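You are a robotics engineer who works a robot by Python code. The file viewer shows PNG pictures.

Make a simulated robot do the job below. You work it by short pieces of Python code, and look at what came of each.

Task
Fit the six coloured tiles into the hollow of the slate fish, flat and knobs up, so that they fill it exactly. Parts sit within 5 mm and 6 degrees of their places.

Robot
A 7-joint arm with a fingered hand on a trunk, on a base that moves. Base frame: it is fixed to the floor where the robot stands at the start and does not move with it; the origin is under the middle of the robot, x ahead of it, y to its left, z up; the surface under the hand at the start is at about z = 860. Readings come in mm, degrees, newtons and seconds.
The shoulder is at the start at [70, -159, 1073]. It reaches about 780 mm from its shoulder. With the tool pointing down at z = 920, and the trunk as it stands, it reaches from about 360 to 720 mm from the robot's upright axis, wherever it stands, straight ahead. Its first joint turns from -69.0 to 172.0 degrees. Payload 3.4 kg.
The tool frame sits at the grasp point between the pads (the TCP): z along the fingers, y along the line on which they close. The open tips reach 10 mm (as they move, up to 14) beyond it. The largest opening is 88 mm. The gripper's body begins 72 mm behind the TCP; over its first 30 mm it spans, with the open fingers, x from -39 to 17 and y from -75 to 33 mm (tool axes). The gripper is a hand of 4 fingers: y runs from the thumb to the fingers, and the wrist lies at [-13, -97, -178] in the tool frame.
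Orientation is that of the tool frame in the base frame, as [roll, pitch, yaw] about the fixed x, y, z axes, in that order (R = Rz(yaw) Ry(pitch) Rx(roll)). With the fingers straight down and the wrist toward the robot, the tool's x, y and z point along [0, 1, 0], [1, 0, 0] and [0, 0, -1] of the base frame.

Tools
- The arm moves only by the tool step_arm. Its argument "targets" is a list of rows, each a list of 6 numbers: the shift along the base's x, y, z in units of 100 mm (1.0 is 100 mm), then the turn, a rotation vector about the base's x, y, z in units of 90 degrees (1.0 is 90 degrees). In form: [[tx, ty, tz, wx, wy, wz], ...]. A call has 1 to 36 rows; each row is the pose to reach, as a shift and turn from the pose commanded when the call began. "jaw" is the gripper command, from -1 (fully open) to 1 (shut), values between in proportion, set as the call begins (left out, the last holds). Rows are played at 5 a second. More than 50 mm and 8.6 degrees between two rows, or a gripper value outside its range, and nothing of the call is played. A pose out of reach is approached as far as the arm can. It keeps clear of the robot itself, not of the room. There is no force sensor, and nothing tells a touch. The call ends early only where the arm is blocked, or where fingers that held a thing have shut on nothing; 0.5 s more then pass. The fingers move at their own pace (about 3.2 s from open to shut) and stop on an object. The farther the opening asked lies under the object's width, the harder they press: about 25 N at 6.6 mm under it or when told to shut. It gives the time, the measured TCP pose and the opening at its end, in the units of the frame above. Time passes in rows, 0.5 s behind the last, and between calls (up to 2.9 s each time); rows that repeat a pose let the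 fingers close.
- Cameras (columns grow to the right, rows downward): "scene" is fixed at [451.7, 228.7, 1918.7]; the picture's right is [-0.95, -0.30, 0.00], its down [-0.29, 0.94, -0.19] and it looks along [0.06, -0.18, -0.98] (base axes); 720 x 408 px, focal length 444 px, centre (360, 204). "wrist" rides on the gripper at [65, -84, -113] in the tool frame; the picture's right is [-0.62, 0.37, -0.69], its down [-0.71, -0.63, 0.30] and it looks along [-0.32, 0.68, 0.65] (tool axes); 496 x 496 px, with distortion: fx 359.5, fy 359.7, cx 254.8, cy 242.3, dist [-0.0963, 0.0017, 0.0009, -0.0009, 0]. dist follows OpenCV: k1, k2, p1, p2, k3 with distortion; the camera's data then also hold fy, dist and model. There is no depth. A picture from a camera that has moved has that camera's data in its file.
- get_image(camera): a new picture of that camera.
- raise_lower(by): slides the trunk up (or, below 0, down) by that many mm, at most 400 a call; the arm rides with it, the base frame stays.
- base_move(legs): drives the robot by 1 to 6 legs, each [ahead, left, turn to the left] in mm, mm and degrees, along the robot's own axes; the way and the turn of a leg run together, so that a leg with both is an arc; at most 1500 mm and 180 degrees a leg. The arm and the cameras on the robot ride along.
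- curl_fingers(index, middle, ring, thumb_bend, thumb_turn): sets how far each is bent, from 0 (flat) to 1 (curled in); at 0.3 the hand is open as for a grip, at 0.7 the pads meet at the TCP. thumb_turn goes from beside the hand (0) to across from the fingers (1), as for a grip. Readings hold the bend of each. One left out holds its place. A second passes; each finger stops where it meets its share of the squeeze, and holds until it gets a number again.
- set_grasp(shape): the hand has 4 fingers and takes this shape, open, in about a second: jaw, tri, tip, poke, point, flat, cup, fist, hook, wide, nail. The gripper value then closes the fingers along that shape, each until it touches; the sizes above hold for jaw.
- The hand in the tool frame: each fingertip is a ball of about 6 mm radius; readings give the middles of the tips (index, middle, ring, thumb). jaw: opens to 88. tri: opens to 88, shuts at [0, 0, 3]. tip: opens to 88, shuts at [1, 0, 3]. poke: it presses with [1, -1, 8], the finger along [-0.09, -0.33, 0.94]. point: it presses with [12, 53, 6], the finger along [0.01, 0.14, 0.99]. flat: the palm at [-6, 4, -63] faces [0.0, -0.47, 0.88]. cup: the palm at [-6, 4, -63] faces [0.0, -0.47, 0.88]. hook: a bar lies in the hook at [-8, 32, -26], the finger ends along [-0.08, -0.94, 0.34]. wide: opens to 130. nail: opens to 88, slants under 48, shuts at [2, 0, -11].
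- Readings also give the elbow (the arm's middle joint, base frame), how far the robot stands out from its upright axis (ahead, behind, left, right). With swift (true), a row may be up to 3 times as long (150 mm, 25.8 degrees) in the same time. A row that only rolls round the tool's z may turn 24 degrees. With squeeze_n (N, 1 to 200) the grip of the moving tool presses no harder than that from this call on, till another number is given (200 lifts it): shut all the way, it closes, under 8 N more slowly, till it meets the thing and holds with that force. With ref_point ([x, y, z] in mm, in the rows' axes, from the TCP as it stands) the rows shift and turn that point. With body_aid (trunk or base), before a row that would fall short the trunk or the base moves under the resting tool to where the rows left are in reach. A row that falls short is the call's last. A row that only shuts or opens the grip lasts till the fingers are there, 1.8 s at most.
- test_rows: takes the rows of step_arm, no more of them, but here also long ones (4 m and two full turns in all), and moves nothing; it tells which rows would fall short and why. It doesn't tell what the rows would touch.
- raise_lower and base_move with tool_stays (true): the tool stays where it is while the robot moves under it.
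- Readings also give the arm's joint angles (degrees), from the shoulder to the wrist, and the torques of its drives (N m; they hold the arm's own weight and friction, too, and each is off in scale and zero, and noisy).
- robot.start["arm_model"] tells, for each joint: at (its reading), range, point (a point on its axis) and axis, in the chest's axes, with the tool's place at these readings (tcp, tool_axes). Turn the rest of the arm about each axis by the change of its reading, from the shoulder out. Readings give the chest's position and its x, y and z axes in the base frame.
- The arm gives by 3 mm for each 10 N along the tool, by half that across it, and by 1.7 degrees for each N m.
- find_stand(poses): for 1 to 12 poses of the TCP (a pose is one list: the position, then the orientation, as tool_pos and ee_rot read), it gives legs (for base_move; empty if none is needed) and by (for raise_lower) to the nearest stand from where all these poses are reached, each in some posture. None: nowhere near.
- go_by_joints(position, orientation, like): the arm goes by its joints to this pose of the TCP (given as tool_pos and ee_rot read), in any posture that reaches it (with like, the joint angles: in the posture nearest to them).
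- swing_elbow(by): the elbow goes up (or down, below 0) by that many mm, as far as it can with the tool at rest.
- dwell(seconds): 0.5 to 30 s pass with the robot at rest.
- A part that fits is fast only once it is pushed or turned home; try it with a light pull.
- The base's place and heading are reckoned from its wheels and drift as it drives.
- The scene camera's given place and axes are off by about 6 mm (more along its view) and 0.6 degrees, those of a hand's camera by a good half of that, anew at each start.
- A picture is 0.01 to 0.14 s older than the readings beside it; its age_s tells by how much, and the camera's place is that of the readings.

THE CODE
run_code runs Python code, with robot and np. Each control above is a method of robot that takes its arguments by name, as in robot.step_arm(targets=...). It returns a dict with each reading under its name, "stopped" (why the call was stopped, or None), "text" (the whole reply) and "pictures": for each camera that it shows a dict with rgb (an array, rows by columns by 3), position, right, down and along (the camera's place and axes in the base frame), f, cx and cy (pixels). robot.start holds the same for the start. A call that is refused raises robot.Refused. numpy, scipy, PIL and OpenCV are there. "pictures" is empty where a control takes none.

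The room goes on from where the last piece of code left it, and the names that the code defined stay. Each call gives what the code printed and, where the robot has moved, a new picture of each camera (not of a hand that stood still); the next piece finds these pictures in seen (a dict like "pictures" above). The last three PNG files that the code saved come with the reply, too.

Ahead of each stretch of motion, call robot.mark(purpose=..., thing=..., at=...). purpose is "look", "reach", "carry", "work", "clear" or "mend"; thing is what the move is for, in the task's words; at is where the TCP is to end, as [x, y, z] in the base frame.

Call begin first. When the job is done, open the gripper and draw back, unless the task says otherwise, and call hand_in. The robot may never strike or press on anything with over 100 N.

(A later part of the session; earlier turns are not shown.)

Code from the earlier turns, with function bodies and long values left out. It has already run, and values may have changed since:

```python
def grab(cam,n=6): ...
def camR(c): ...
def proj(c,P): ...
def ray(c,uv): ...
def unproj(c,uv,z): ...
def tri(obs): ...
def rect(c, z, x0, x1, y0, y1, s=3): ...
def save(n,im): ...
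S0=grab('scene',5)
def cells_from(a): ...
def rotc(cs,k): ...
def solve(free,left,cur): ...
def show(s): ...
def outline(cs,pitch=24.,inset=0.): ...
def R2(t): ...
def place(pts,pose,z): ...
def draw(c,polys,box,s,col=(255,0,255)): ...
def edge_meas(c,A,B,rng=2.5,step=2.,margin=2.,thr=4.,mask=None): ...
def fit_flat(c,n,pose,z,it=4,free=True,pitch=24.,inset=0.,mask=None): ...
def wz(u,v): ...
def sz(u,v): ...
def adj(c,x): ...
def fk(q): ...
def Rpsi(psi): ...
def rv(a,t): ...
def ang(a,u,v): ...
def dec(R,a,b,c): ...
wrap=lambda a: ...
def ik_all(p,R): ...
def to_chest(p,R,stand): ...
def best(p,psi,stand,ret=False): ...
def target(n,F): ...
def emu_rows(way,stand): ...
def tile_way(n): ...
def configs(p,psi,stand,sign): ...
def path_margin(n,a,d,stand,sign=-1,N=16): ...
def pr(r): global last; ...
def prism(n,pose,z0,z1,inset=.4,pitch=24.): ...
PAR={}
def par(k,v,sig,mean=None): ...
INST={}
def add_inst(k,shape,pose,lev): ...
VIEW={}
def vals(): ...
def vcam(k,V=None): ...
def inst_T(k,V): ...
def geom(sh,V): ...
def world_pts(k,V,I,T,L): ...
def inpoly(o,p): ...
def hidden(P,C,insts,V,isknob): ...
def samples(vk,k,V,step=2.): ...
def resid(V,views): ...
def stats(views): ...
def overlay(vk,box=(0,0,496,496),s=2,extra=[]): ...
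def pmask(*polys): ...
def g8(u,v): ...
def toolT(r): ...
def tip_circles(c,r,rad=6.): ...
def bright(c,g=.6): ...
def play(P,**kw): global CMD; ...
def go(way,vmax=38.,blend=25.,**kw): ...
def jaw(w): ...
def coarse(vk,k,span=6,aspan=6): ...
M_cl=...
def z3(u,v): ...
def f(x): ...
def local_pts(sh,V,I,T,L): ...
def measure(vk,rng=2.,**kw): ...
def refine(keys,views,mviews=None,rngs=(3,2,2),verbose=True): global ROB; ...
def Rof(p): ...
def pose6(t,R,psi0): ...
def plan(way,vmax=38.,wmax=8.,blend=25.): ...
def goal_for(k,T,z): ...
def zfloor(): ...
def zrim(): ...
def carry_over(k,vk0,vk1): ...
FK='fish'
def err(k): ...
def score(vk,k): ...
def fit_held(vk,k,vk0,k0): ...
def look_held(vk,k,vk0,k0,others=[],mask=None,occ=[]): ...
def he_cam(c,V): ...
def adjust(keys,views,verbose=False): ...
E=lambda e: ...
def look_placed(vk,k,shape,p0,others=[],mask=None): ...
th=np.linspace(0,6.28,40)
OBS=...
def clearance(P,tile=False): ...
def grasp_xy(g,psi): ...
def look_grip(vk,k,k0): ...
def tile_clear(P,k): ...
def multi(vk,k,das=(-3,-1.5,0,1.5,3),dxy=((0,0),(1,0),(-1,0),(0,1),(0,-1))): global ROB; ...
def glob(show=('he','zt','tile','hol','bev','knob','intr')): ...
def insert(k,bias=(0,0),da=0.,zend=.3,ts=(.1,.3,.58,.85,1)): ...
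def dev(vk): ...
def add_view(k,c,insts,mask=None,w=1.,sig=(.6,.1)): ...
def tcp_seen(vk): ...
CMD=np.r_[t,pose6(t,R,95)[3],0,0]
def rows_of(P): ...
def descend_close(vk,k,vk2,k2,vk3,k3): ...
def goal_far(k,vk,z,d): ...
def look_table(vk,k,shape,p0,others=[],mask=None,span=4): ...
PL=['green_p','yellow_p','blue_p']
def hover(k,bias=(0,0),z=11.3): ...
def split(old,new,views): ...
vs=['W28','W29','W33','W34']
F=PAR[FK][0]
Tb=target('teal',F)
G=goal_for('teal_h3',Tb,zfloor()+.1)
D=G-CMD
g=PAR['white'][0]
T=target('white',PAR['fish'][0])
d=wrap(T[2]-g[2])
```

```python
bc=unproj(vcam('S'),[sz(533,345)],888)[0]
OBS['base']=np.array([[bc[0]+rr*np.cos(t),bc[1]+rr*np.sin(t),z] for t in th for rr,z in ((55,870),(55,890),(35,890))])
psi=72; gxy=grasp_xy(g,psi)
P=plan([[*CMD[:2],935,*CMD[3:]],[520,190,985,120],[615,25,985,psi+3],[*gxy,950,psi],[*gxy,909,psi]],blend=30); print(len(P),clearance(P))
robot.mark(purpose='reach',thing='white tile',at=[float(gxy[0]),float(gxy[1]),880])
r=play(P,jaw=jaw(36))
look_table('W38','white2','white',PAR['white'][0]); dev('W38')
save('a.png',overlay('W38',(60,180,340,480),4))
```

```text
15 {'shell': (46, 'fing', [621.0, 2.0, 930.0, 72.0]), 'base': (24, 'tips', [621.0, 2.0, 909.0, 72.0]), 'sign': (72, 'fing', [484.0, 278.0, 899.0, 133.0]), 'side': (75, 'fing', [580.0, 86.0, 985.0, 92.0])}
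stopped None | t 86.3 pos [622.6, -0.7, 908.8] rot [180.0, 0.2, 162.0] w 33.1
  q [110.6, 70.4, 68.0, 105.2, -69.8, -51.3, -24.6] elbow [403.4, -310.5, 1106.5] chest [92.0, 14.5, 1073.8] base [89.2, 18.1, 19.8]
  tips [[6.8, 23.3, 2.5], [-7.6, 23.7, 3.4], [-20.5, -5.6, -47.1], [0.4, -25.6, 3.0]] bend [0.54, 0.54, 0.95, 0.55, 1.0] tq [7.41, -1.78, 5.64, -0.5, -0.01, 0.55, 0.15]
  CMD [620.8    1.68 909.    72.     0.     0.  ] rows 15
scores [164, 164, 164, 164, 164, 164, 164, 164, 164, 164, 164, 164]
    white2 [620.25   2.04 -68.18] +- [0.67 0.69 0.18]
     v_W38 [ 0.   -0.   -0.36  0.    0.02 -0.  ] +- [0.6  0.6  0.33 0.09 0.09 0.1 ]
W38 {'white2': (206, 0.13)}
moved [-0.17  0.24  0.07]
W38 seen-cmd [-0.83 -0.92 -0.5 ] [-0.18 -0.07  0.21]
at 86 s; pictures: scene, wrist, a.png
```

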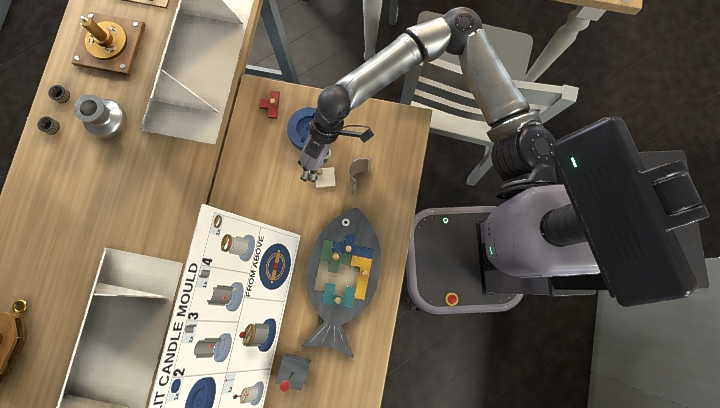

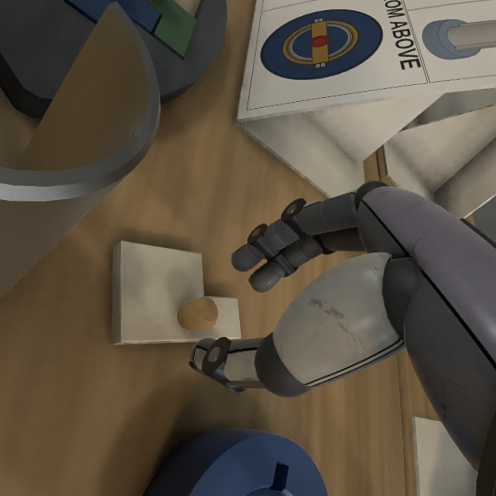

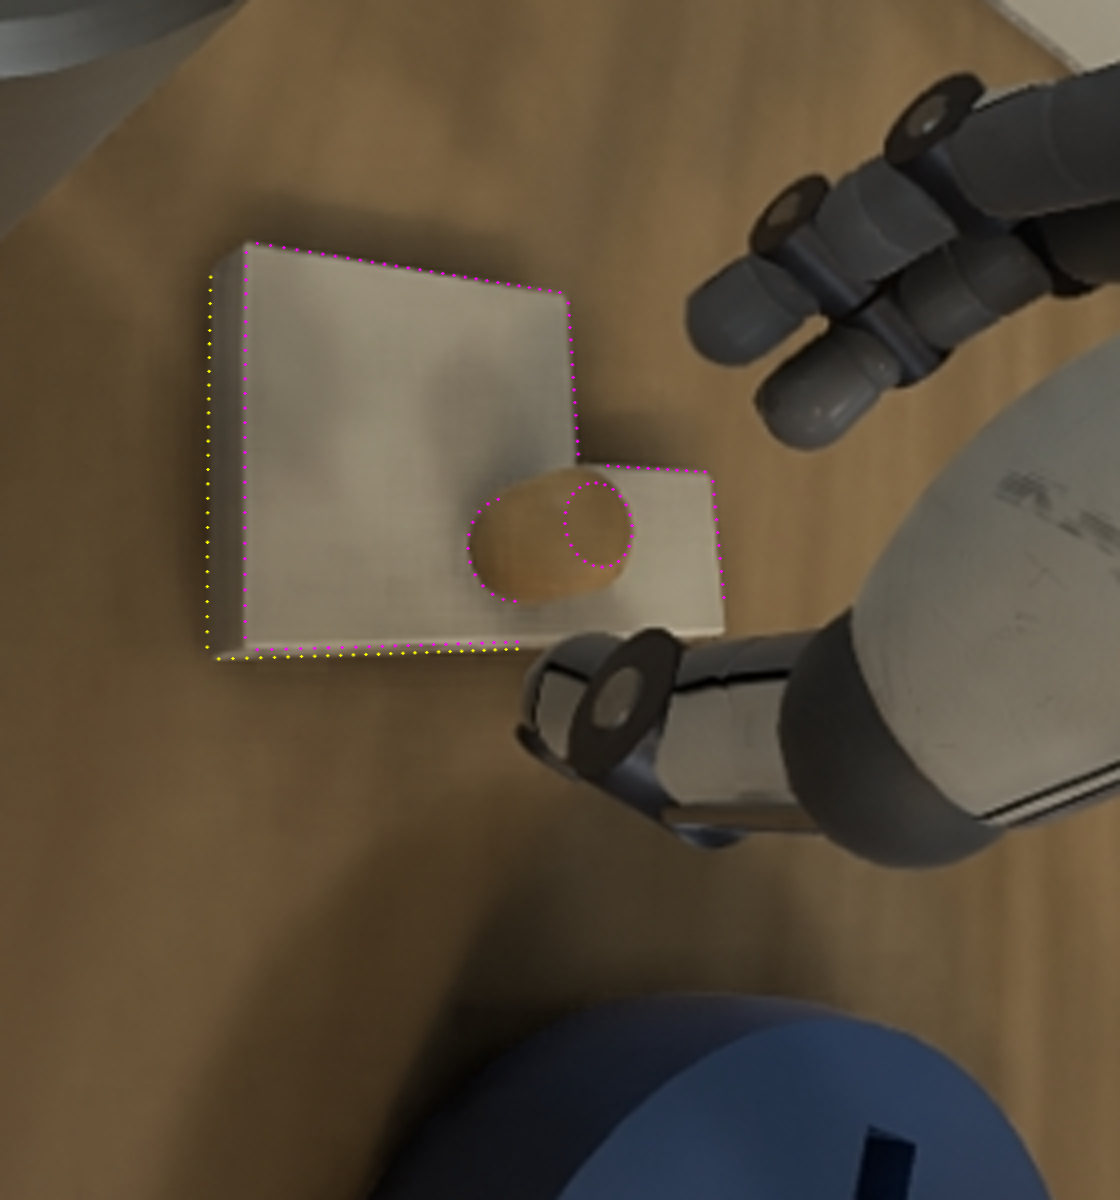

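```python
print(tri([(vcam('W12'),np.array([404.,72])),(vcam('S'),np.array([412.,51]))]))
print(tri([(vcam('W1'),np.array([335.,461])),(vcam('S'),np.array([412.,51]))]))
save('a.png',np.hstack([draw(VIEW['W12']['c'],[],(280,30,480,230),3),draw(S0,[],(390,0,590,200),3)]))
```

```text
(array([ 488.12, -329.67,  951.52]), [array([-0.5, -1.2]), array([0.5, 0.2])])
(array([ 492.89, -336.09,  938.58]), [array([0.5, 4.1]), array([-1.3,  0.1])])
at 86 s; pictures: a.png
```

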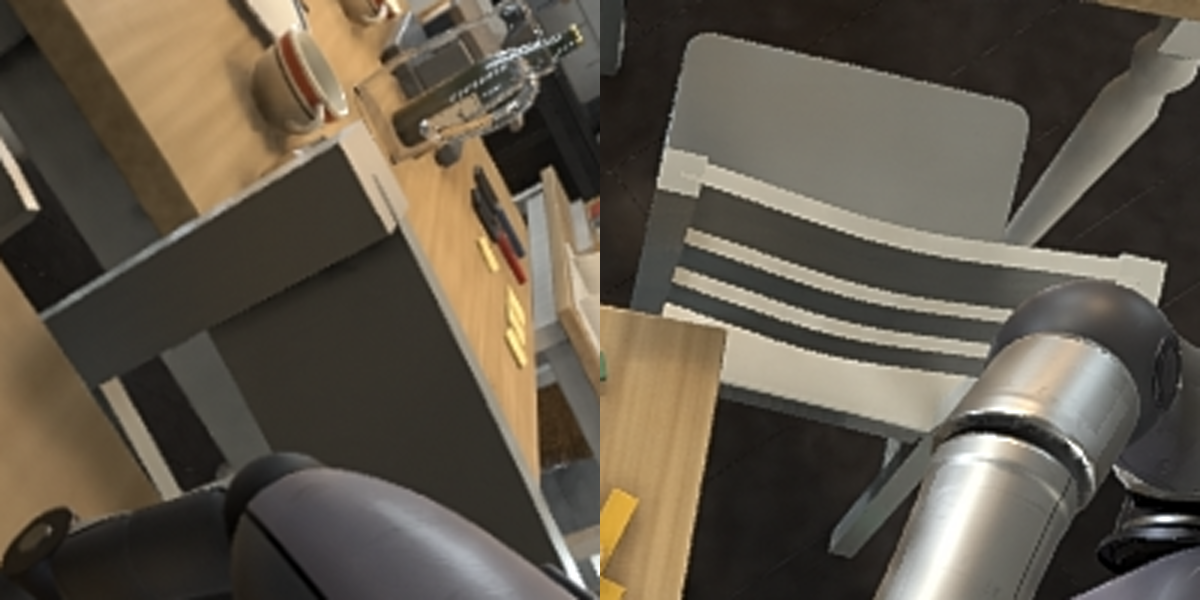

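```python
descend_close('W38','white2','W39','white3','W40','white_g')
G=goal_far('white_g','W40',zfloor()+18,74); G[:2]+=R2(PAR[FK][0][2])@[-.5,-.6]+[.8,-1.]; print(G)
P=plan([[*CMD[:2],935,psi],[612,22,990,psi+5],[515,150,990,G[3]-18],[*G[:2],950,*G[3:]],G],blend=25); print(len(P),clearance(P),tile_clear(P,'white_g'))
print(robot.test_rows(targets=rows_of(P))['text'])
```

```text
stopped None | t 88.5 pos [623.1, 1.9, 881.2] rot [180.0, 0.1, 162.0] w 27.7
  q [108.0, 69.5, 65.9, 104.7, -70.7, -47.1, -25.7] elbow [408.2, -304.9, 1100.1] chest [92.0, 14.6, 1073.8] base [89.2, 18.1, 19.8]
  tips [[6.9, 18.5, 3.2], [-7.1, 19.6, 3.7], [-21.1, -6.2, -46.1], [0.3, -20.8, 3.0]] bend [0.58, 0.57, 0.95, 0.58, 1.0] tq [8.38, -2.41, 5.92, -0.79, 0.03, 0.47, 0.19]
  CMD [621.14   2.2  881.3   72.     0.     0.  ] rows 5
scores [148, 148, 148, 148, 148, 148, 148, 148, 148, 148, 148, 148]
    white3 [620.25   2.28 -68.22] +- [0.66 0.7  0.22]
     v_W39 [-0.   -0.    0.08  0.    0.   -0.  ] +- [0.6  0.6  0.36 0.1  0.1  0.1 ]
W39 {'white3': (164, 0.07)}
moved [ 0.01  0.24 -0.04]
knob in tool [ 1.07 -1.13 11.79]
stopped None | t 90.0 pos [623.1, 1.8, 881.3] rot [180.0, 0.2, 162.0] w 10.8
  q [108.0, 69.5, 65.9, 104.7, -70.7, -47.1, -25.7] elbow [408.2, -304.9, 1100.1] chest [92.0, 14.6, 1073.8] base [89.2, 18.1, 19.8]
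  tips [[8.8, 9.0, 2.6], [-6.1, 8.5, 1.9], [-21.6, -6.7, -50.4], [-0.3, -11.8, 2.4]] bend [0.67, 0.68, 0.98, 0.64, 1.0] tq [7.84, -1.67, 5.85, -0.63, 0.06, 0.44, 0.13]
  CMD [621.14   2.2  881.3   72.     0.     0.  ] rows 1
scores [156, 155, 155, 155, 155, 155, 155, 155, 155, 155, 155, 155]
   white_g [621.07   1.99 -64.11 859.27  -1.17  -0.39] +- [0.16 0.23 0.24 0.35 0.36 0.46]
W40 {'white_g': (172, 0.1)}
[488.9  232.67 907.17 142.14   0.03   1.24]
16 {'shell': (38, 'cam', [621.0, 2.0, 890.0, 72.0]), 'base': (20, 'fing', [621.0, 2.0, 890.0, 72.0]), 'sign': (74, 'fing', [489.0, 233.0, 907.0, 142.0]), 'side': (87, 'fing', [586.0, 57.0, 990.0, 90.0])} {'shell': 34, 'base': 46, 'sign': 92, 'side': 94}
every row is in reach
fingertips at the last pose, as now bent (base frame): [[479.0, 232.0, 904.0], [488.0, 243.0, 905.0], [510.0, 245.0, 957.0], [500.0, 225.0, 905.0]]
at 90 s; pictures: scene, wrist, a.png
```

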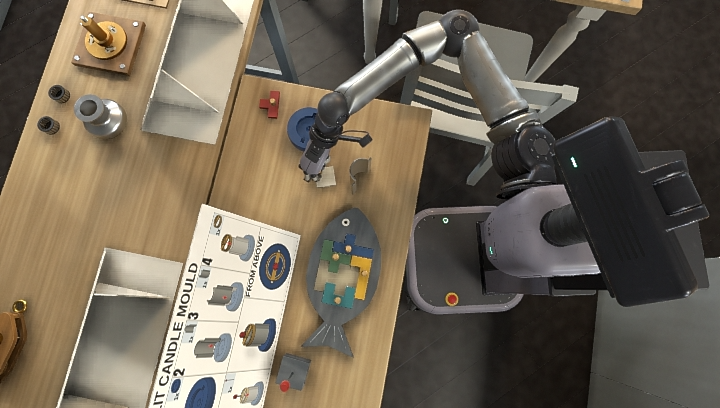

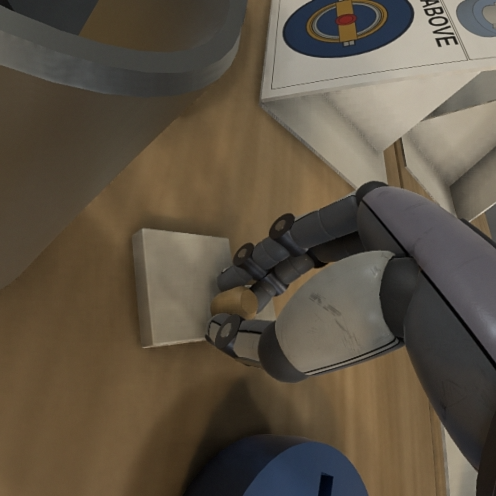

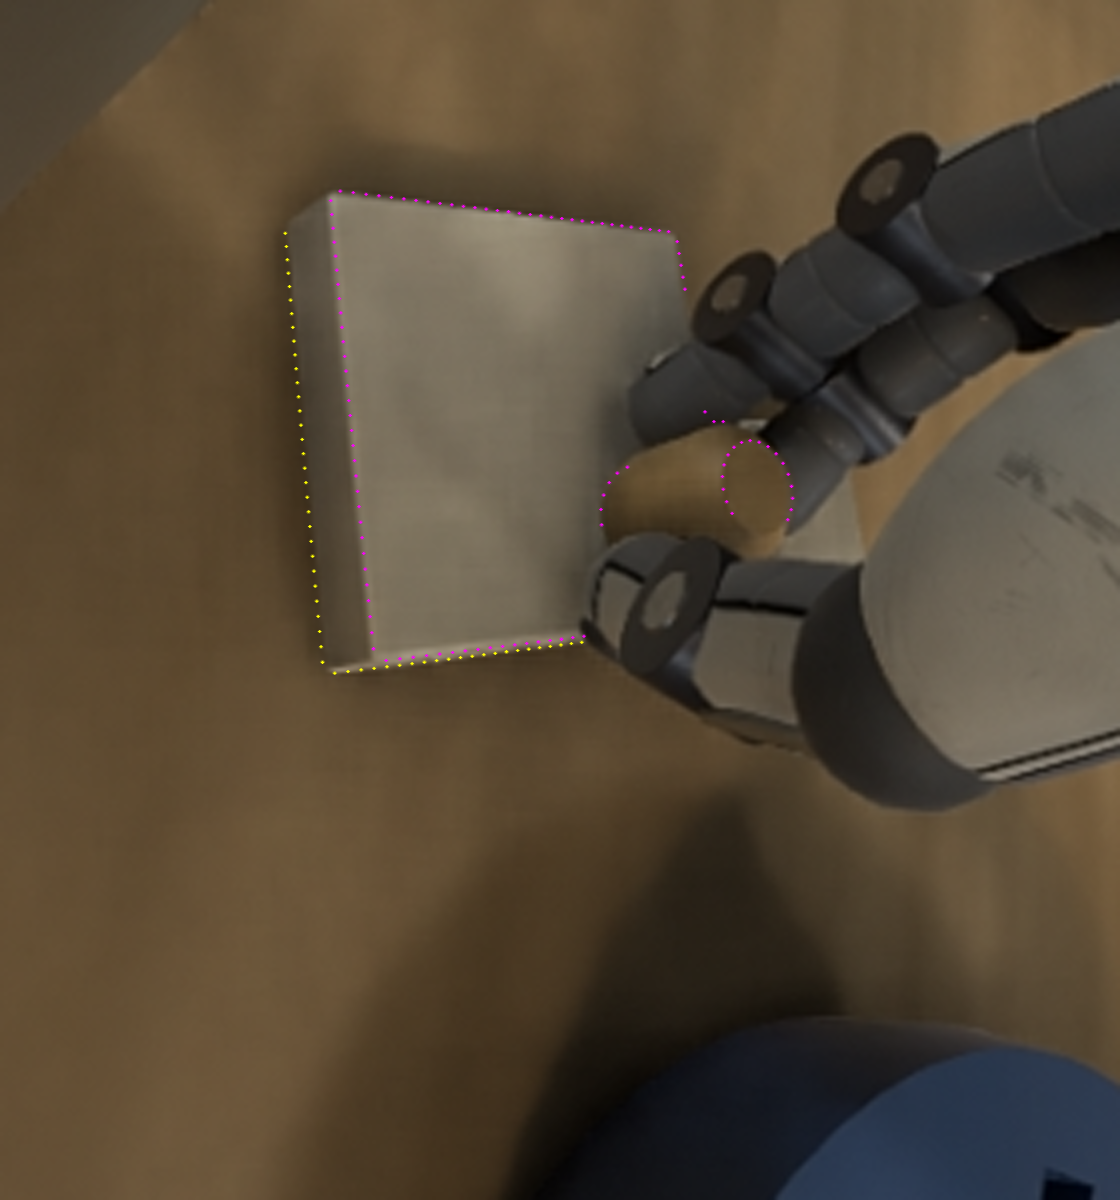

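```python
robot.mark(purpose='carry',thing='white tile',at=[float(G[0]),float(G[1]),890])
r=play(P)
look_held('W41','white_h','W40','white_g',others=PL); dev('W41')
save('a.png',overlay('W41',(0,150,400,496),3))
```

```text
stopped None | t 93.8 pos [492.0, 232.9, 907.3] rot [178.8, -0.5, -128.0] w 8.9
  q [97.2, 22.8, 81.7, 81.6, -46.4, -71.1, -71.7] elbow [490.4, -94.1, 1102.9] chest [90.7, 15.3, 1074.4] base [89.2, 18.1, 19.8]
  tips [[7.1, 7.3, 4.2], [-6.1, 8.5, 1.9], [-21.2, -5.0, -52.6], [0.0, -12.9, 1.4]] bend [0.67, 0.68, 0.99, 0.64, 1.0] tq [11.99, 0.9, 5.59, -0.59, 0.34, 0.21, 0.17]
  CMD [488.9  232.67 907.17 142.14   0.03   1.24] rows 16
pred [488.99 232.68   5.76 887.     0.27   0.15]
scores [167, 156, 144, 143, 143, 143, 142, 142, 142, 142, 142, 142]
   white_h [490.65 233.43   6.23 886.69   3.47  -2.34] +- [0.19 0.24 0.27 0.39 0.45 0.52]
     v_W41 [-0.52  0.58 -0.13 -0.12  0.03  0.05] +- [0.16 0.13 0.12 0.05 0.05 0.03]
W41 {'white_h': (169, 0.12), 'fish': (176, 0.26), 'green_q': (251, 0.29), 'yellow_q': (222, 0.21), 'blue_p': (166, 0.46), 'teal_p': (57, 0.23)}
white_h err in fish axes [-0.87  1.69] ang 0.2 z over floor 18.62 tilt [ 3.47 -2.34]
in tool [-1.82 -0.62 21.84]
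W41 seen-cmd [-0.17  0.86  0.87] [ 0.31 -0.   -0.06]
at 94 s; pictures: scene, wrist, a.png
```

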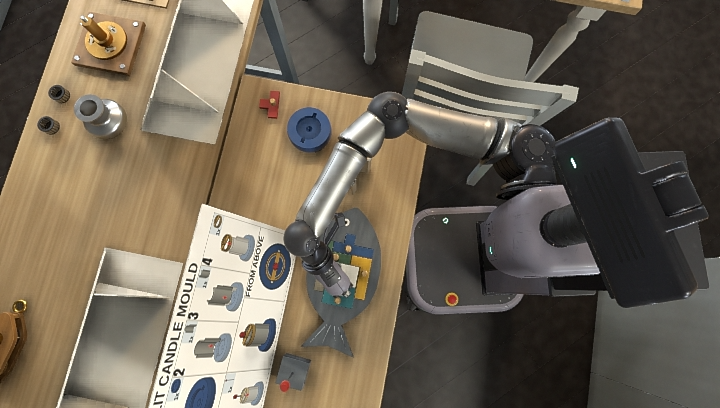

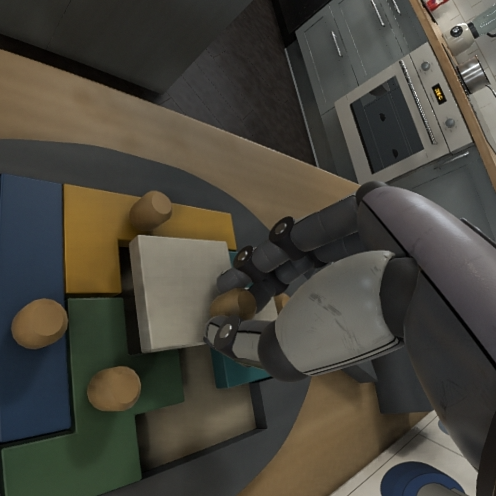

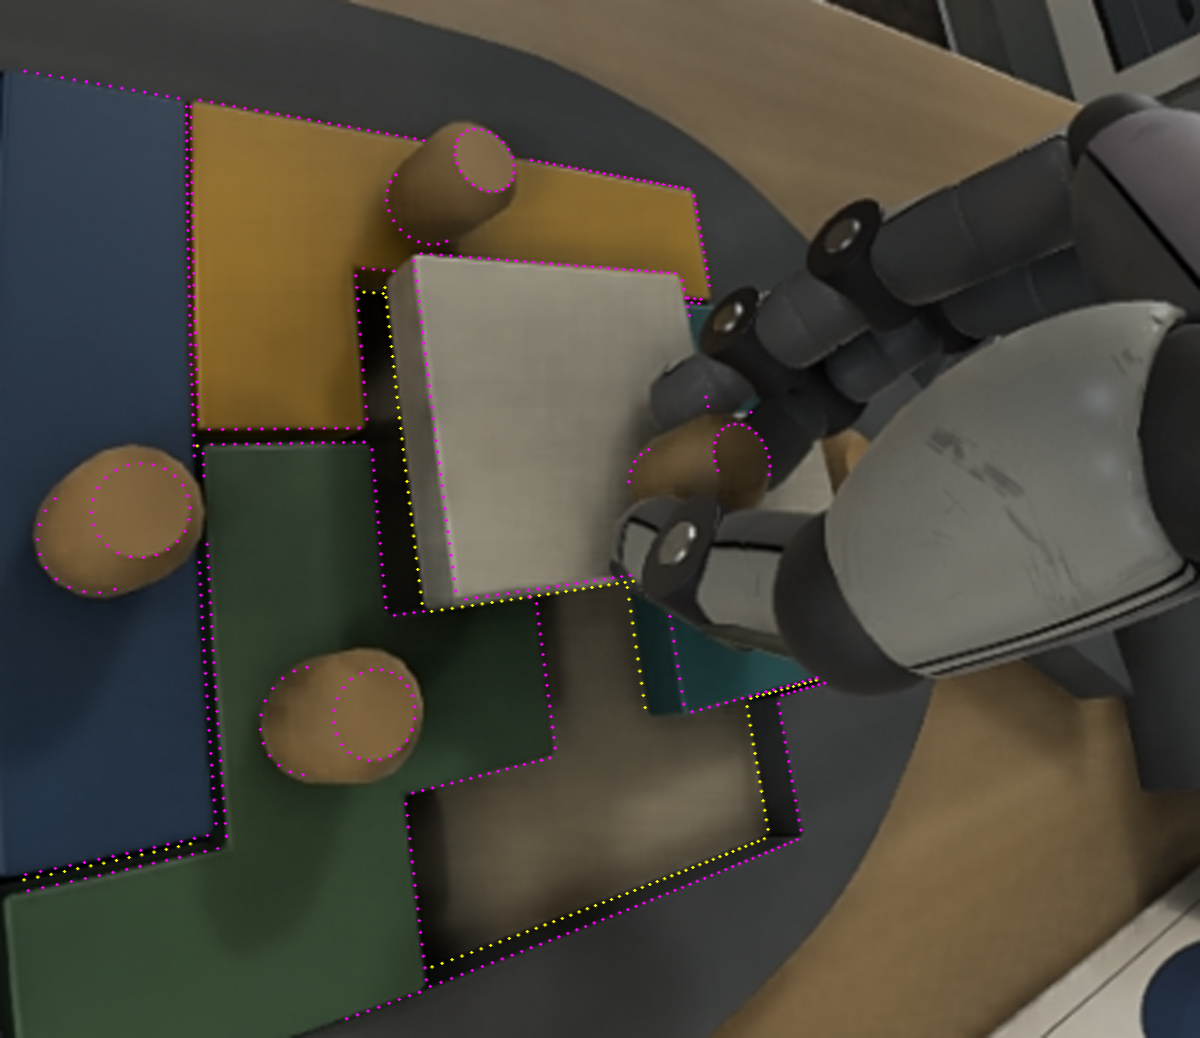

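```python
M_w=M_cl&~pmask([(269,300),(277,298),(279,304),(276,318),(269,318)])
VIEW['W41']['mask']=M_w; VIEW['W40']['mask']=M_w
multi('W41','white_h'); glob(); stats(['W41'])
for k in PL+['white_h']: err(k)
save('a.png',overlay('W41',(115,220,295,370),7))
```

```text
scores [150, 150, 150, 150, 150, 150, 150, 150, 150, 150, 150, 149]
he [ 0.6   0.49 -1.06 -0.14 -0.4  -0.03]; zt [858.5]; tile [10.04  0.47]; hol [ 9.54 17.69  0.35]; bev [0.47 0.67]; knob [ 6.51 18.13  4.97]; intr [ 0.04 -0.01 -3.45  0.6   0.   -0.    0.  ]; fish [491.64 208.56 -83.99]; 
W41 {'white_h': (177, 0.11), 'fish': (176, 0.21), 'green_q': (253, 0.24), 'yellow_q': (222, 0.16), 'blue_p': (168, 0.3), 'teal_p': (57, 0.21)}
green_q err in fish axes [-0.29  0.34] ang -0.08
yellow_q err in fish axes [-0.02 -0.72] ang -0.04
blue_p err in fish axes [-0.28 -0.45] ang -0.9
teal_p err in fish axes [-0.69 -0.65] ang -0.09
white_h err in fish axes [-0.84  1.63] ang 0.12 z over floor 18.69 tilt [ 3.54 -2.39]
at 94 s; pictures: a.png
```

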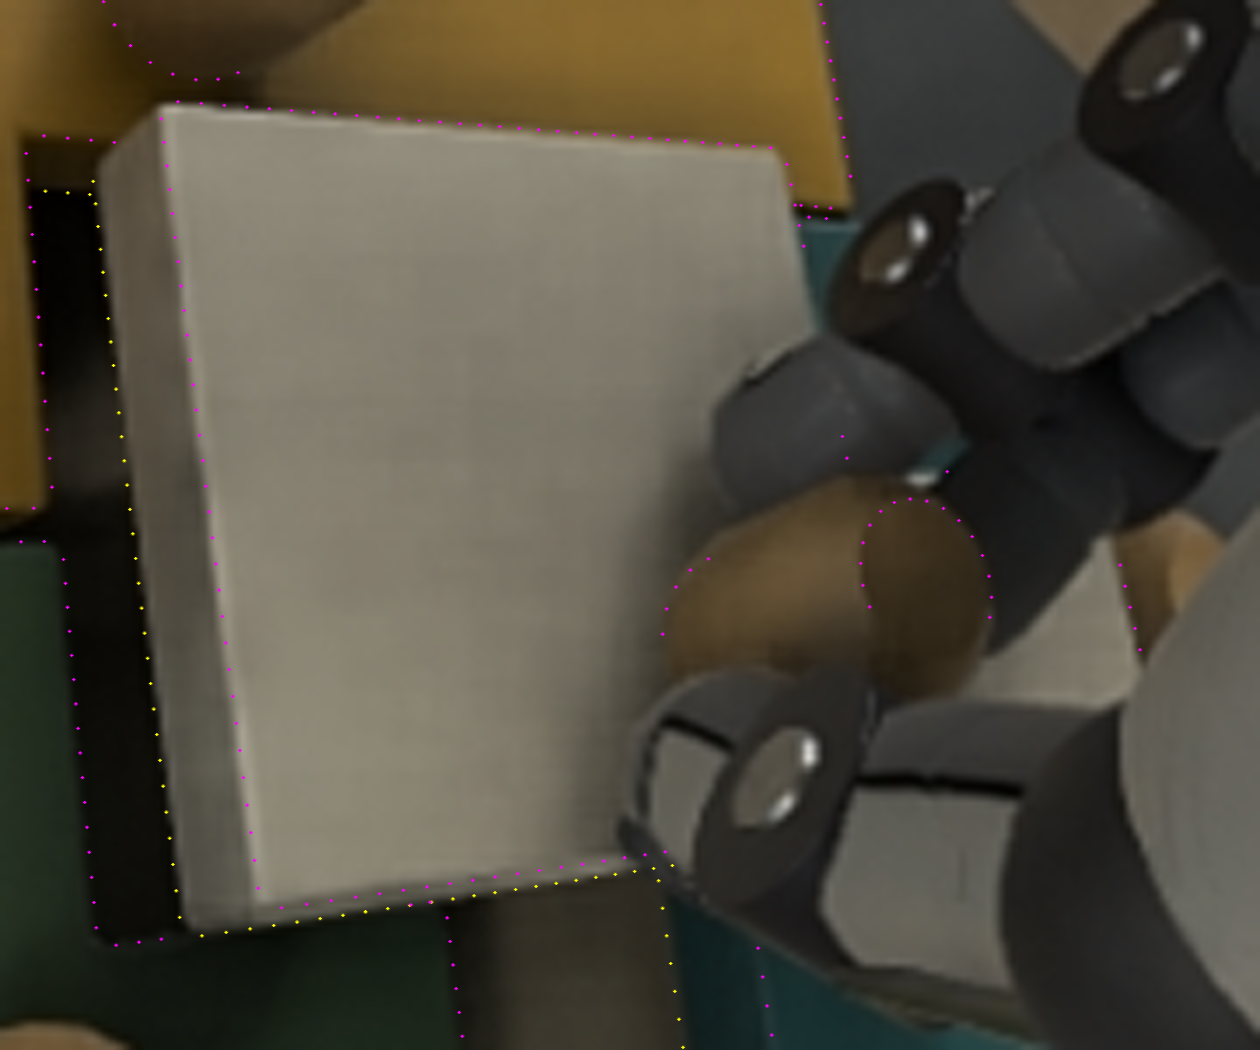

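```python
r=hover('white_h',(-.5,-.65),11.8)
look_held('W42','white_h2','W41','white_h',others=PL,mask=M_w); dev('W42')
save('a.png',overlay('W42',(100,210,320,400),5))
```

```text
stopped None | t 95.1 pos [489.9, 233.0, 900.2] rot [179.3, -4.8, -128.1] w 8.9
  q [96.6, 19.7, 80.5, 77.2, -45.1, -74.4, -71.0] elbow [486.6, -79.4, 1100.5] chest [90.8, 15.4, 1074.4] base [89.2, 18.1, 19.8]
  tips [[7.6, 7.6, 4.8], [-8.4, 7.4, 1.9], [-20.6, -3.7, -55.0], [0.0, -12.9, 1.4]] bend [0.68, 0.69, 1.0, 0.64, 1.0] tq [12.23, 0.13, 5.47, -0.74, 0.33, 0.19, 0.17]
  CMD [487.52 233.36 900.35 141.98  -3.5    3.63] rows 3
pred [488.55 233.07   6.18 878.72  -0.35  -0.15]
scores [160, 159, 157, 157, 157, 157, 157, 157, 157, 157, 157, 157]
  white_h2 [488.08 233.06   7.78 879.01  -0.62   0.76] +- [0.18 0.2  0.21 0.31 0.28 0.39]
     v_W42 [ 0.77 -0.47  0.37  0.03 -0.04 -0.14] +- [0.15 0.12 0.11 0.05 0.05 0.03]
W42 {'white_h2': (181, 0.11), 'fish': (184, 0.22), 'green_q': (283, 0.22), 'yellow_q': (219, 0.13), 'blue_p': (178, 0.36), 'teal_p': (51, 0.15)}
white_h2 err in fish axes [-0.73 -0.97] ang 1.77 z over floor 10.97 tilt [-0.62  0.76]
in tool [-1.05 -1.05 22.24]
W42 seen-cmd [ 0.01  1.17 -0.18] [-0.02 -0.18  0.03]
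at 95 s; pictures: scene, wrist, a.png
```

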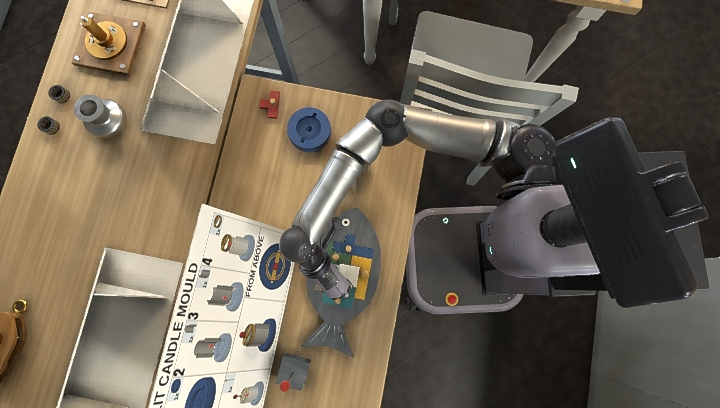

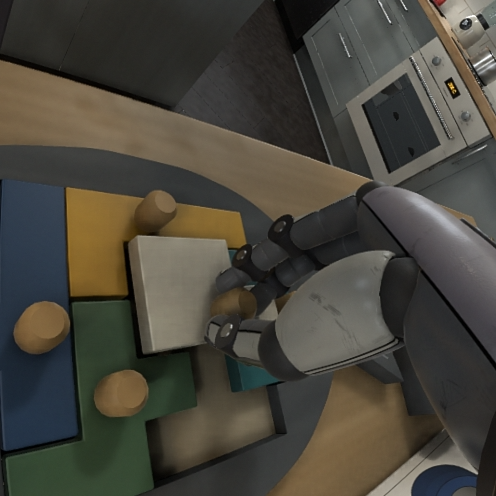

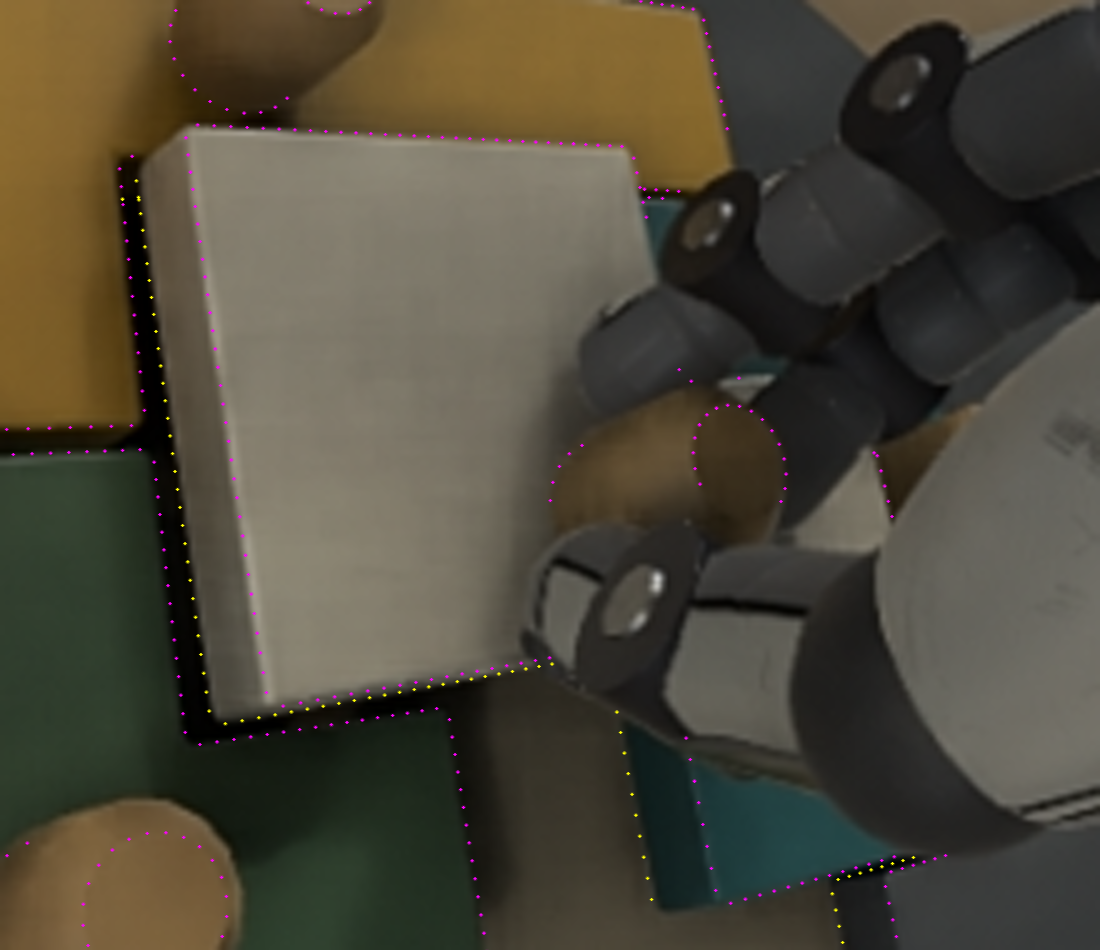

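```python
r=insert('white_h2',(-.5,-.65),zend=6,ts=(0,.15,.55,1))
look_held('W43','white_h3','W42','white_h2',others=PL,mask=M_w); dev('W43')
save('a.png',overlay('W43',(100,210,320,400),5))
```

```text
stopped None | t 96.5 pos [490.1, 232.9, 894.4] rot [179.7, -4.0, -130.0] w 8.9
  q [96.7, 21.0, 79.8, 79.5, -45.9, -71.6, -69.5] elbow [486.4, -85.1, 1101.3] chest [90.8, 15.4, 1074.4] base [89.2, 18.1, 19.8]
  tips [[7.1, 8.3, 4.0], [-7.7, 8.9, 2.4], [-21.8, -4.1, -51.4], [0.0, -12.9, 1.4]] bend [0.67, 0.68, 0.99, 0.64, 1.0] tq [11.78, 0.83, 5.37, -0.58, 0.32, 0.21, 0.13]
  CMD [487.59 232.96 895.37 140.21  -2.79   2.96] rows 4
pred [488.31 232.52   5.82 874.03  -0.07   0.02]
scores [140, 129, 128, 121, 120, 120, 120, 120, 120, 120, 120, 120]
  white_h3 [488.52 233.22   5.01 873.62   1.46  -0.45] +- [0.21 0.3  0.25 0.41 0.31 0.43]
     v_W43 [ 0.42  0.59  0.59 -0.03 -0.06 -0.09] +- [0.14 0.11 0.1  0.05 0.05 0.02]
W43 {'white_h3': (134, 0.09), 'fish': (206, 0.16), 'green_q': (293, 0.25), 'yellow_q': (228, 0.19), 'blue_p': (205, 0.33), 'teal_p': (44, 0.23)}
white_h3 err in fish axes [-0.85 -0.52] ang -1.0 z over floor 5.59 tilt [ 1.46 -0.45]
in tool [-1.87 -1.   22.69]
W43 seen-cmd [-0.05  0.87 -0.18] [-0.09 -0.15 -0.15]
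at 97 s; pictures: scene, wrist, a.png
```

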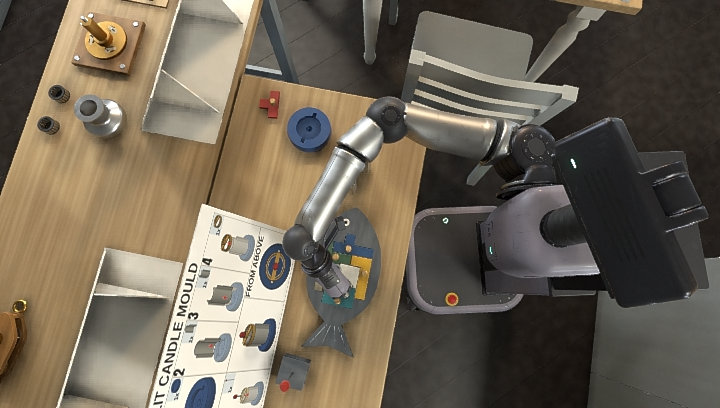

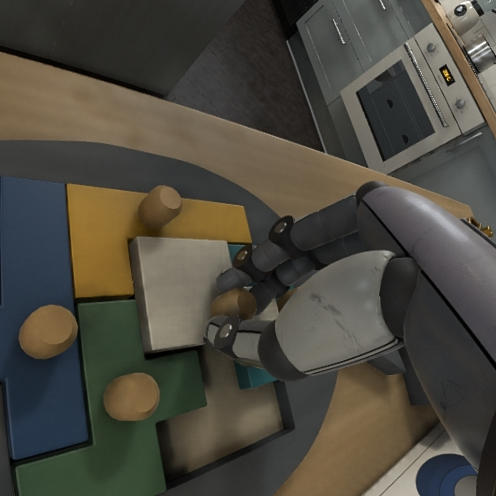

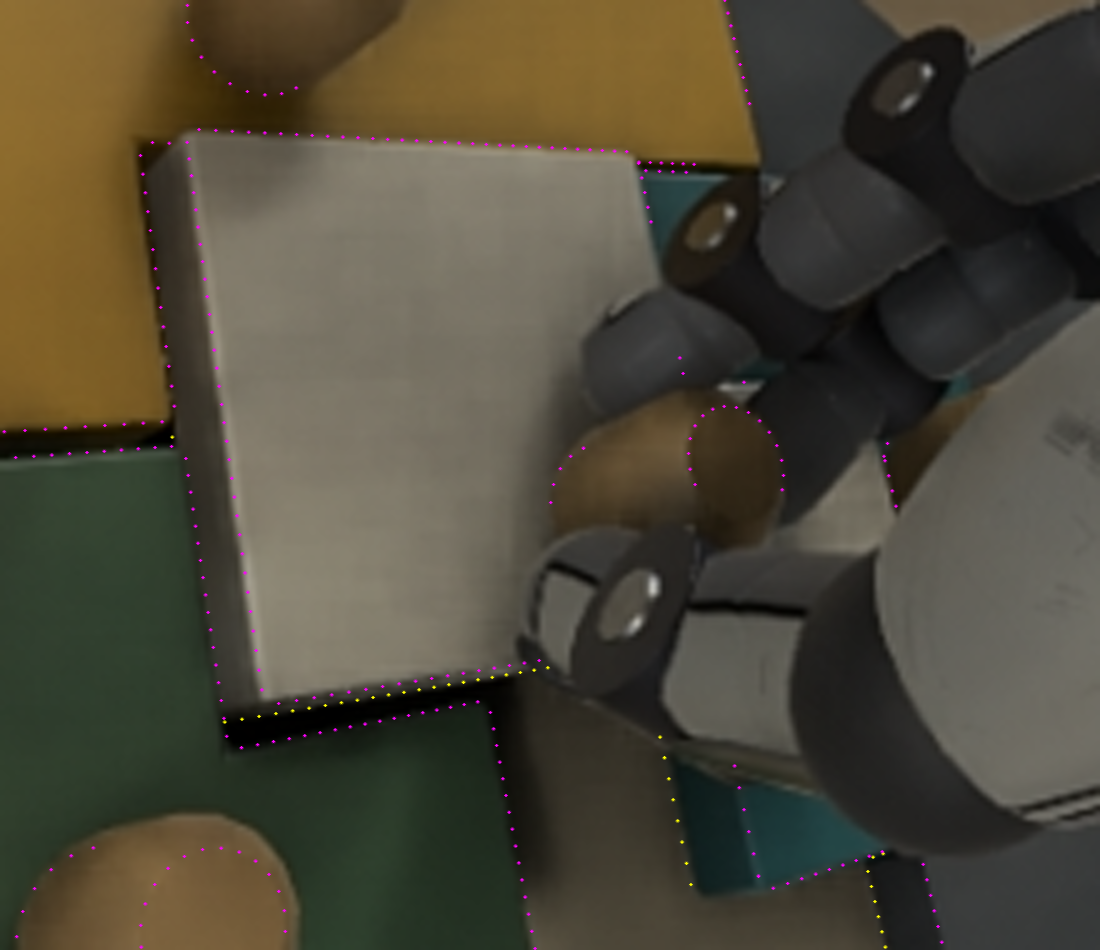

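```python
F=PAR[FK][0]; Tb=target('white',F); Tb[:2]+=R2(F[2])@[-.6,-.65]
G=goal_for('white_h3',Tb,zfloor()+.0); D=G-CMD
r=play(np.array([CMD+D*np.array([a,a,b,a,a,a]) for a,b in ((.3,.35),(.6,.75),(.6,1))]))
look_held('W44','white_h4','W43','white_h3',others=PL,mask=M_w); dev('W44')
save('a.png',overlay('W44',(100,210,320,400),5))
```

```text
stopped None | t 97.6 pos [489.2, 233.9, 890.0] rot [179.7, -4.8, -129.4] w 8.1
  q [96.2, 20.0, 79.5, 78.1, -45.8, -72.4, -70.3] elbow [489.5, -82.6, 1098.0] chest [90.8, 15.4, 1074.4] base [89.2, 18.1, 19.8]
  tips [[8.3, 7.7, 4.6], [-7.7, 8.9, 2.4], [-21.8, -4.1, -51.4], [0.3, -13.7, 3.8]] bend [0.66, 0.68, 0.99, 0.65, 1.0] tq [11.9, 0.0, 5.48, -0.8, 0.32, 0.2, 0.18]
  CMD [487.62 233.12 889.79 140.79  -3.7    3.19] rows 3
pred [488.83 233.48   5.63 868.59   0.7   -0.08]
scores [119, 119, 119, 119, 119, 119, 119, 118, 118, 118, 118, 117]
  white_h4 [488.54 233.38   6.24 868.12   0.08  -0.26] +- [0.22 0.3  0.23 0.42 0.3  0.39]
     v_W44 [-0.13 -0.11  0.77  0.08 -0.04 -0.1 ] +- [0.13 0.11 0.1  0.05 0.05 0.02]
W44 {'white_h4': (134, 0.08), 'fish': (210, 0.17), 'green_q': (307, 0.27), 'yellow_q': (276, 0.24), 'blue_p': (213, 0.37), 'teal_p': (53, 0.31)}
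white_h4 err in fish axes [-1.01 -0.49] ang 0.23 z over floor 0.09 tilt [ 0.08 -0.26]
in tool [-1.64 -0.44 22.92]
W44 seen-cmd [0.35 1.24 0.36] [ 0.02 -0.05 -0.12]
at 98 s; pictures: scene, wrist, a.png
```

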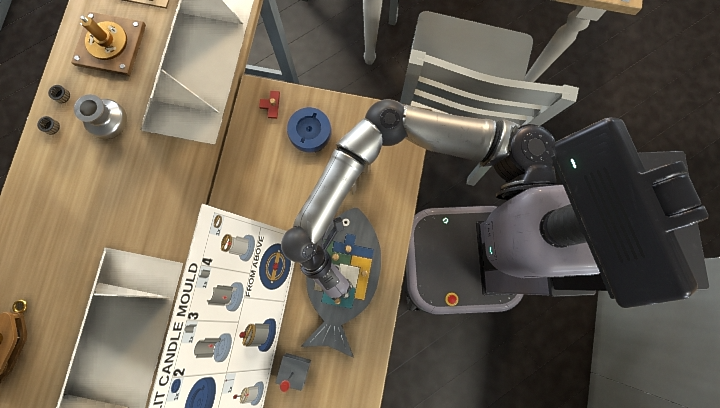

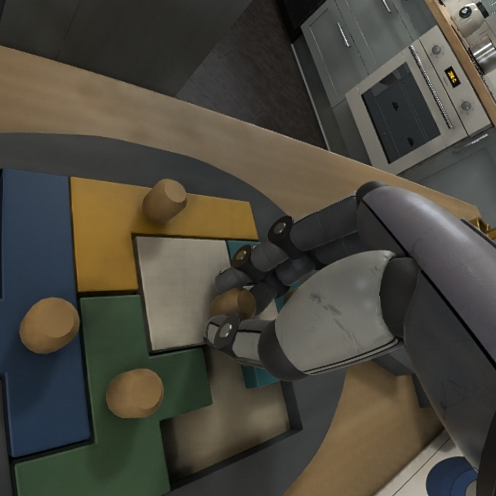

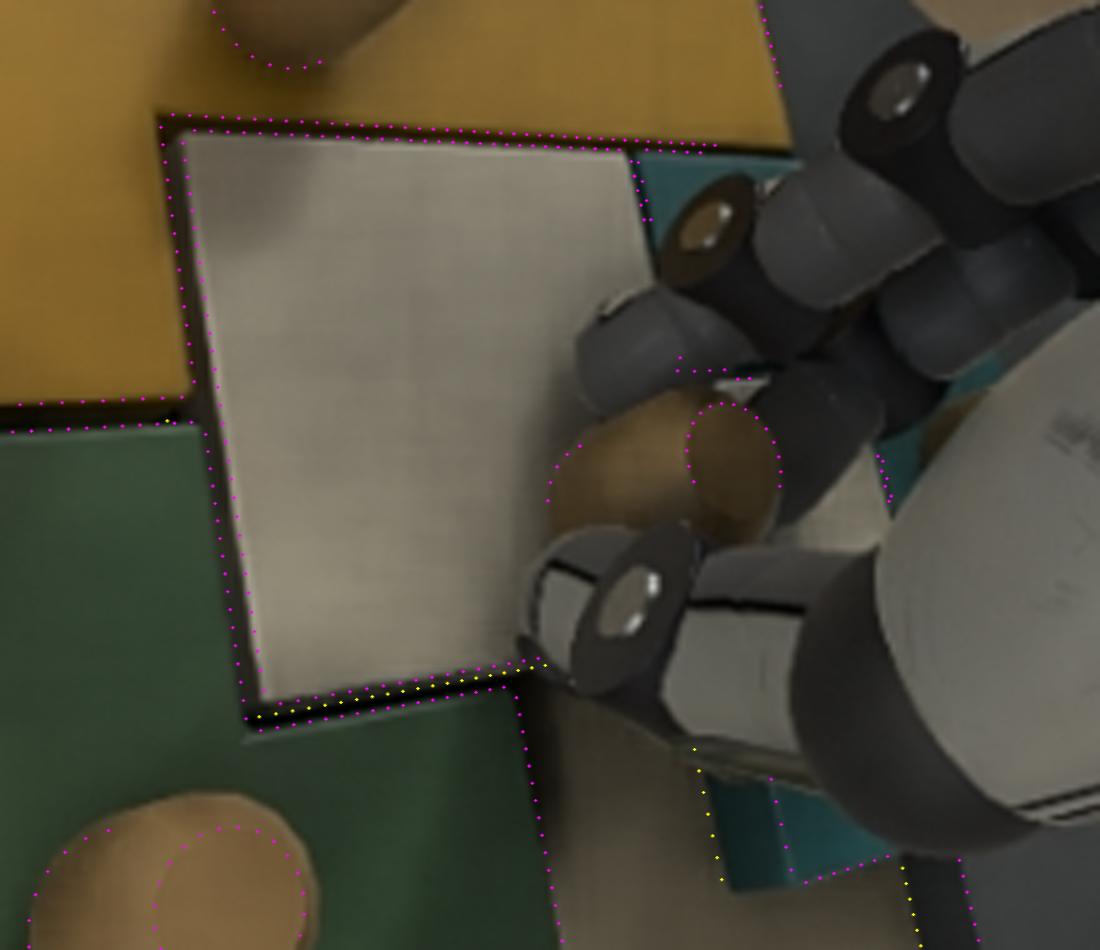

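```python
robot.mark(purpose='clear',thing='white tile',at=[float(CMD[0]),float(CMD[1]),930])
r=play(np.array([CMD]),jaw=jaw(28))
look_placed('W45','white_p','white',PAR['white_h4'][0],others=PL); PL.append('white_p')
g=PAR['red'][0]; T=target('red',PAR['fish'][0]); d=172.2; psi=-48; gxy=grasp_xy(g,psi)
P=plan([[*CMD[:2],935,*CMD[3:]],[525,110,995,95],[750,-100,985,psi+15],[*gxy,950,psi],[*gxy,910,psi]],blend=30); print(len(P),clearance(np.r_[P,[[*gxy,880,psi,0,0]]]))
test=list(P[::3])+[P[-1],[*gxy,880,psi],[*gxy,940,psi],[700,-50,1000,psi+d*.25],[540,110,1000,psi+d*.75],[*T[:2],960,psi+d],[*T[:2],888,psi+d+5]]
print(robot.test_rows(targets=rows_of(test))['text'])
```

```text
stopped None | t 98.9 pos [489.0, 234.0, 890.1] rot [179.7, -4.8, -129.4] w 27.1
  q [96.2, 20.0, 79.5, 78.1, -45.8, -72.4, -70.3] elbow [489.5, -82.6, 1098.0] chest [90.7, 15.4, 1074.4] base [89.2, 18.1, 19.8]
  tips [[6.9, 19.8, 3.0], [-8.4, 18.4, 3.2], [-21.5, -5.6, -47.9], [-0.1, -20.6, 3.7]] bend [0.57, 0.58, 0.95, 0.58, 1.0] tq [12.12, 0.43, 5.51, -0.79, 0.32, 0.16, 0.16]
  CMD [487.62 233.12 889.79 140.79  -3.7    3.19] rows 1
scores [104, 104, 104, 104, 104, 104, 104, 104, 104, 104, 104, 104]
   white_p [488.32 233.6    6.34] +- [0.08 0.1  0.2 ]
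     v_W45 [-0.21 -0.15  0.76  0.08 -0.03 -0.12] +- [0.13 0.11 0.1  0.05 0.05 0.02]
W45 {'white_p': (124, 0.1), 'fish': (193, 0.26), 'green_q': (278, 0.26), 'yellow_q': (265, 0.21), 'blue_p': (212, 0.36), 'teal_p': (4, 0.49)}
white_p err in fish axes [-1.25 -0.68] ang 0.33
29 {'shell': (37, 'tips', [564.0, 73.0, 993.0, 73.0]), 'base': (10, 'fing', [788.0, -134.0, 880.0, -48.0]), 'sign': (70, 'fing', [488.0, 233.0, 898.0, 141.0]), 'side': (90, 'fing', [564.0, 73.0, 993.0, 73.0])}
every row is in reach
fingertips at the last pose, as now bent (base frame): [[521.0, 248.0, 885.0], [533.0, 257.0, 885.0], [559.0, 246.0, 935.0], [552.0, 221.0, 885.0]]
at 99 s; pictures: scene, wrist
```

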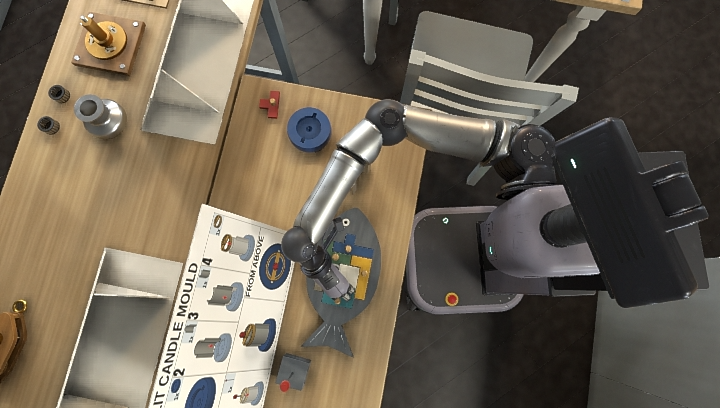

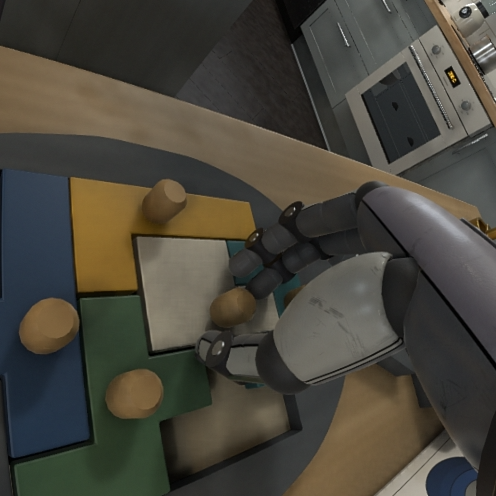

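```python
robot.mark(purpose='reach',thing='red tile',at=[float(gxy[0]),float(gxy[1]),880])
r=play(P,jaw=jaw(36))
look_table('W46','red2','red',PAR['red'][0]); dev('W46')
save('a.png',overlay('W46',(60,180,340,480),4))
```

```text
stopped None | t 105.2 pos [790.6, -134.6, 908.3] rot [-179.5, 0.0, 42.1] w 34.7
  q [114.2, 44.4, 49.9, 67.7, -102.9, -74.5, 91.8] elbow [462.3, -210.7, 1144.7] chest [91.2, 14.2, 1072.1] base [89.2, 18.1, 19.8]
  tips [[7.5, 24.2, 3.2], [-8.0, 24.3, 4.3], [-21.5, -5.6, -47.9], [-1.1, -25.1, 3.5]] bend [0.54, 0.53, 0.95, 0.55, 1.0] tq [11.35, -1.91, 4.07, -2.1, -0.57, 0.19, 0.18]
  CMD [ 788.19 -133.99  910.    -48.      0.      0.  ] rows 29
scores [171, 171, 171, 171, 171, 171, 171, 171, 171, 171, 171, 171]
      red2 [ 789.3  -132.72  -76.39] +- [0.68 0.66 0.17]
     v_W46 [-0.   -0.    0.16 -0.03 -0.01 -0.  ] +- [0.6  0.6  0.31 0.09 0.1  0.1 ]
W46 {'red2': (241, 0.17)}
moved [ 0.81  1.01 -0.24]
W46 seen-cmd [ 1.77  0.26 -1.45] [0.27 0.19 0.09]
at 105 s; pictures: scene, wrist, a.png
```

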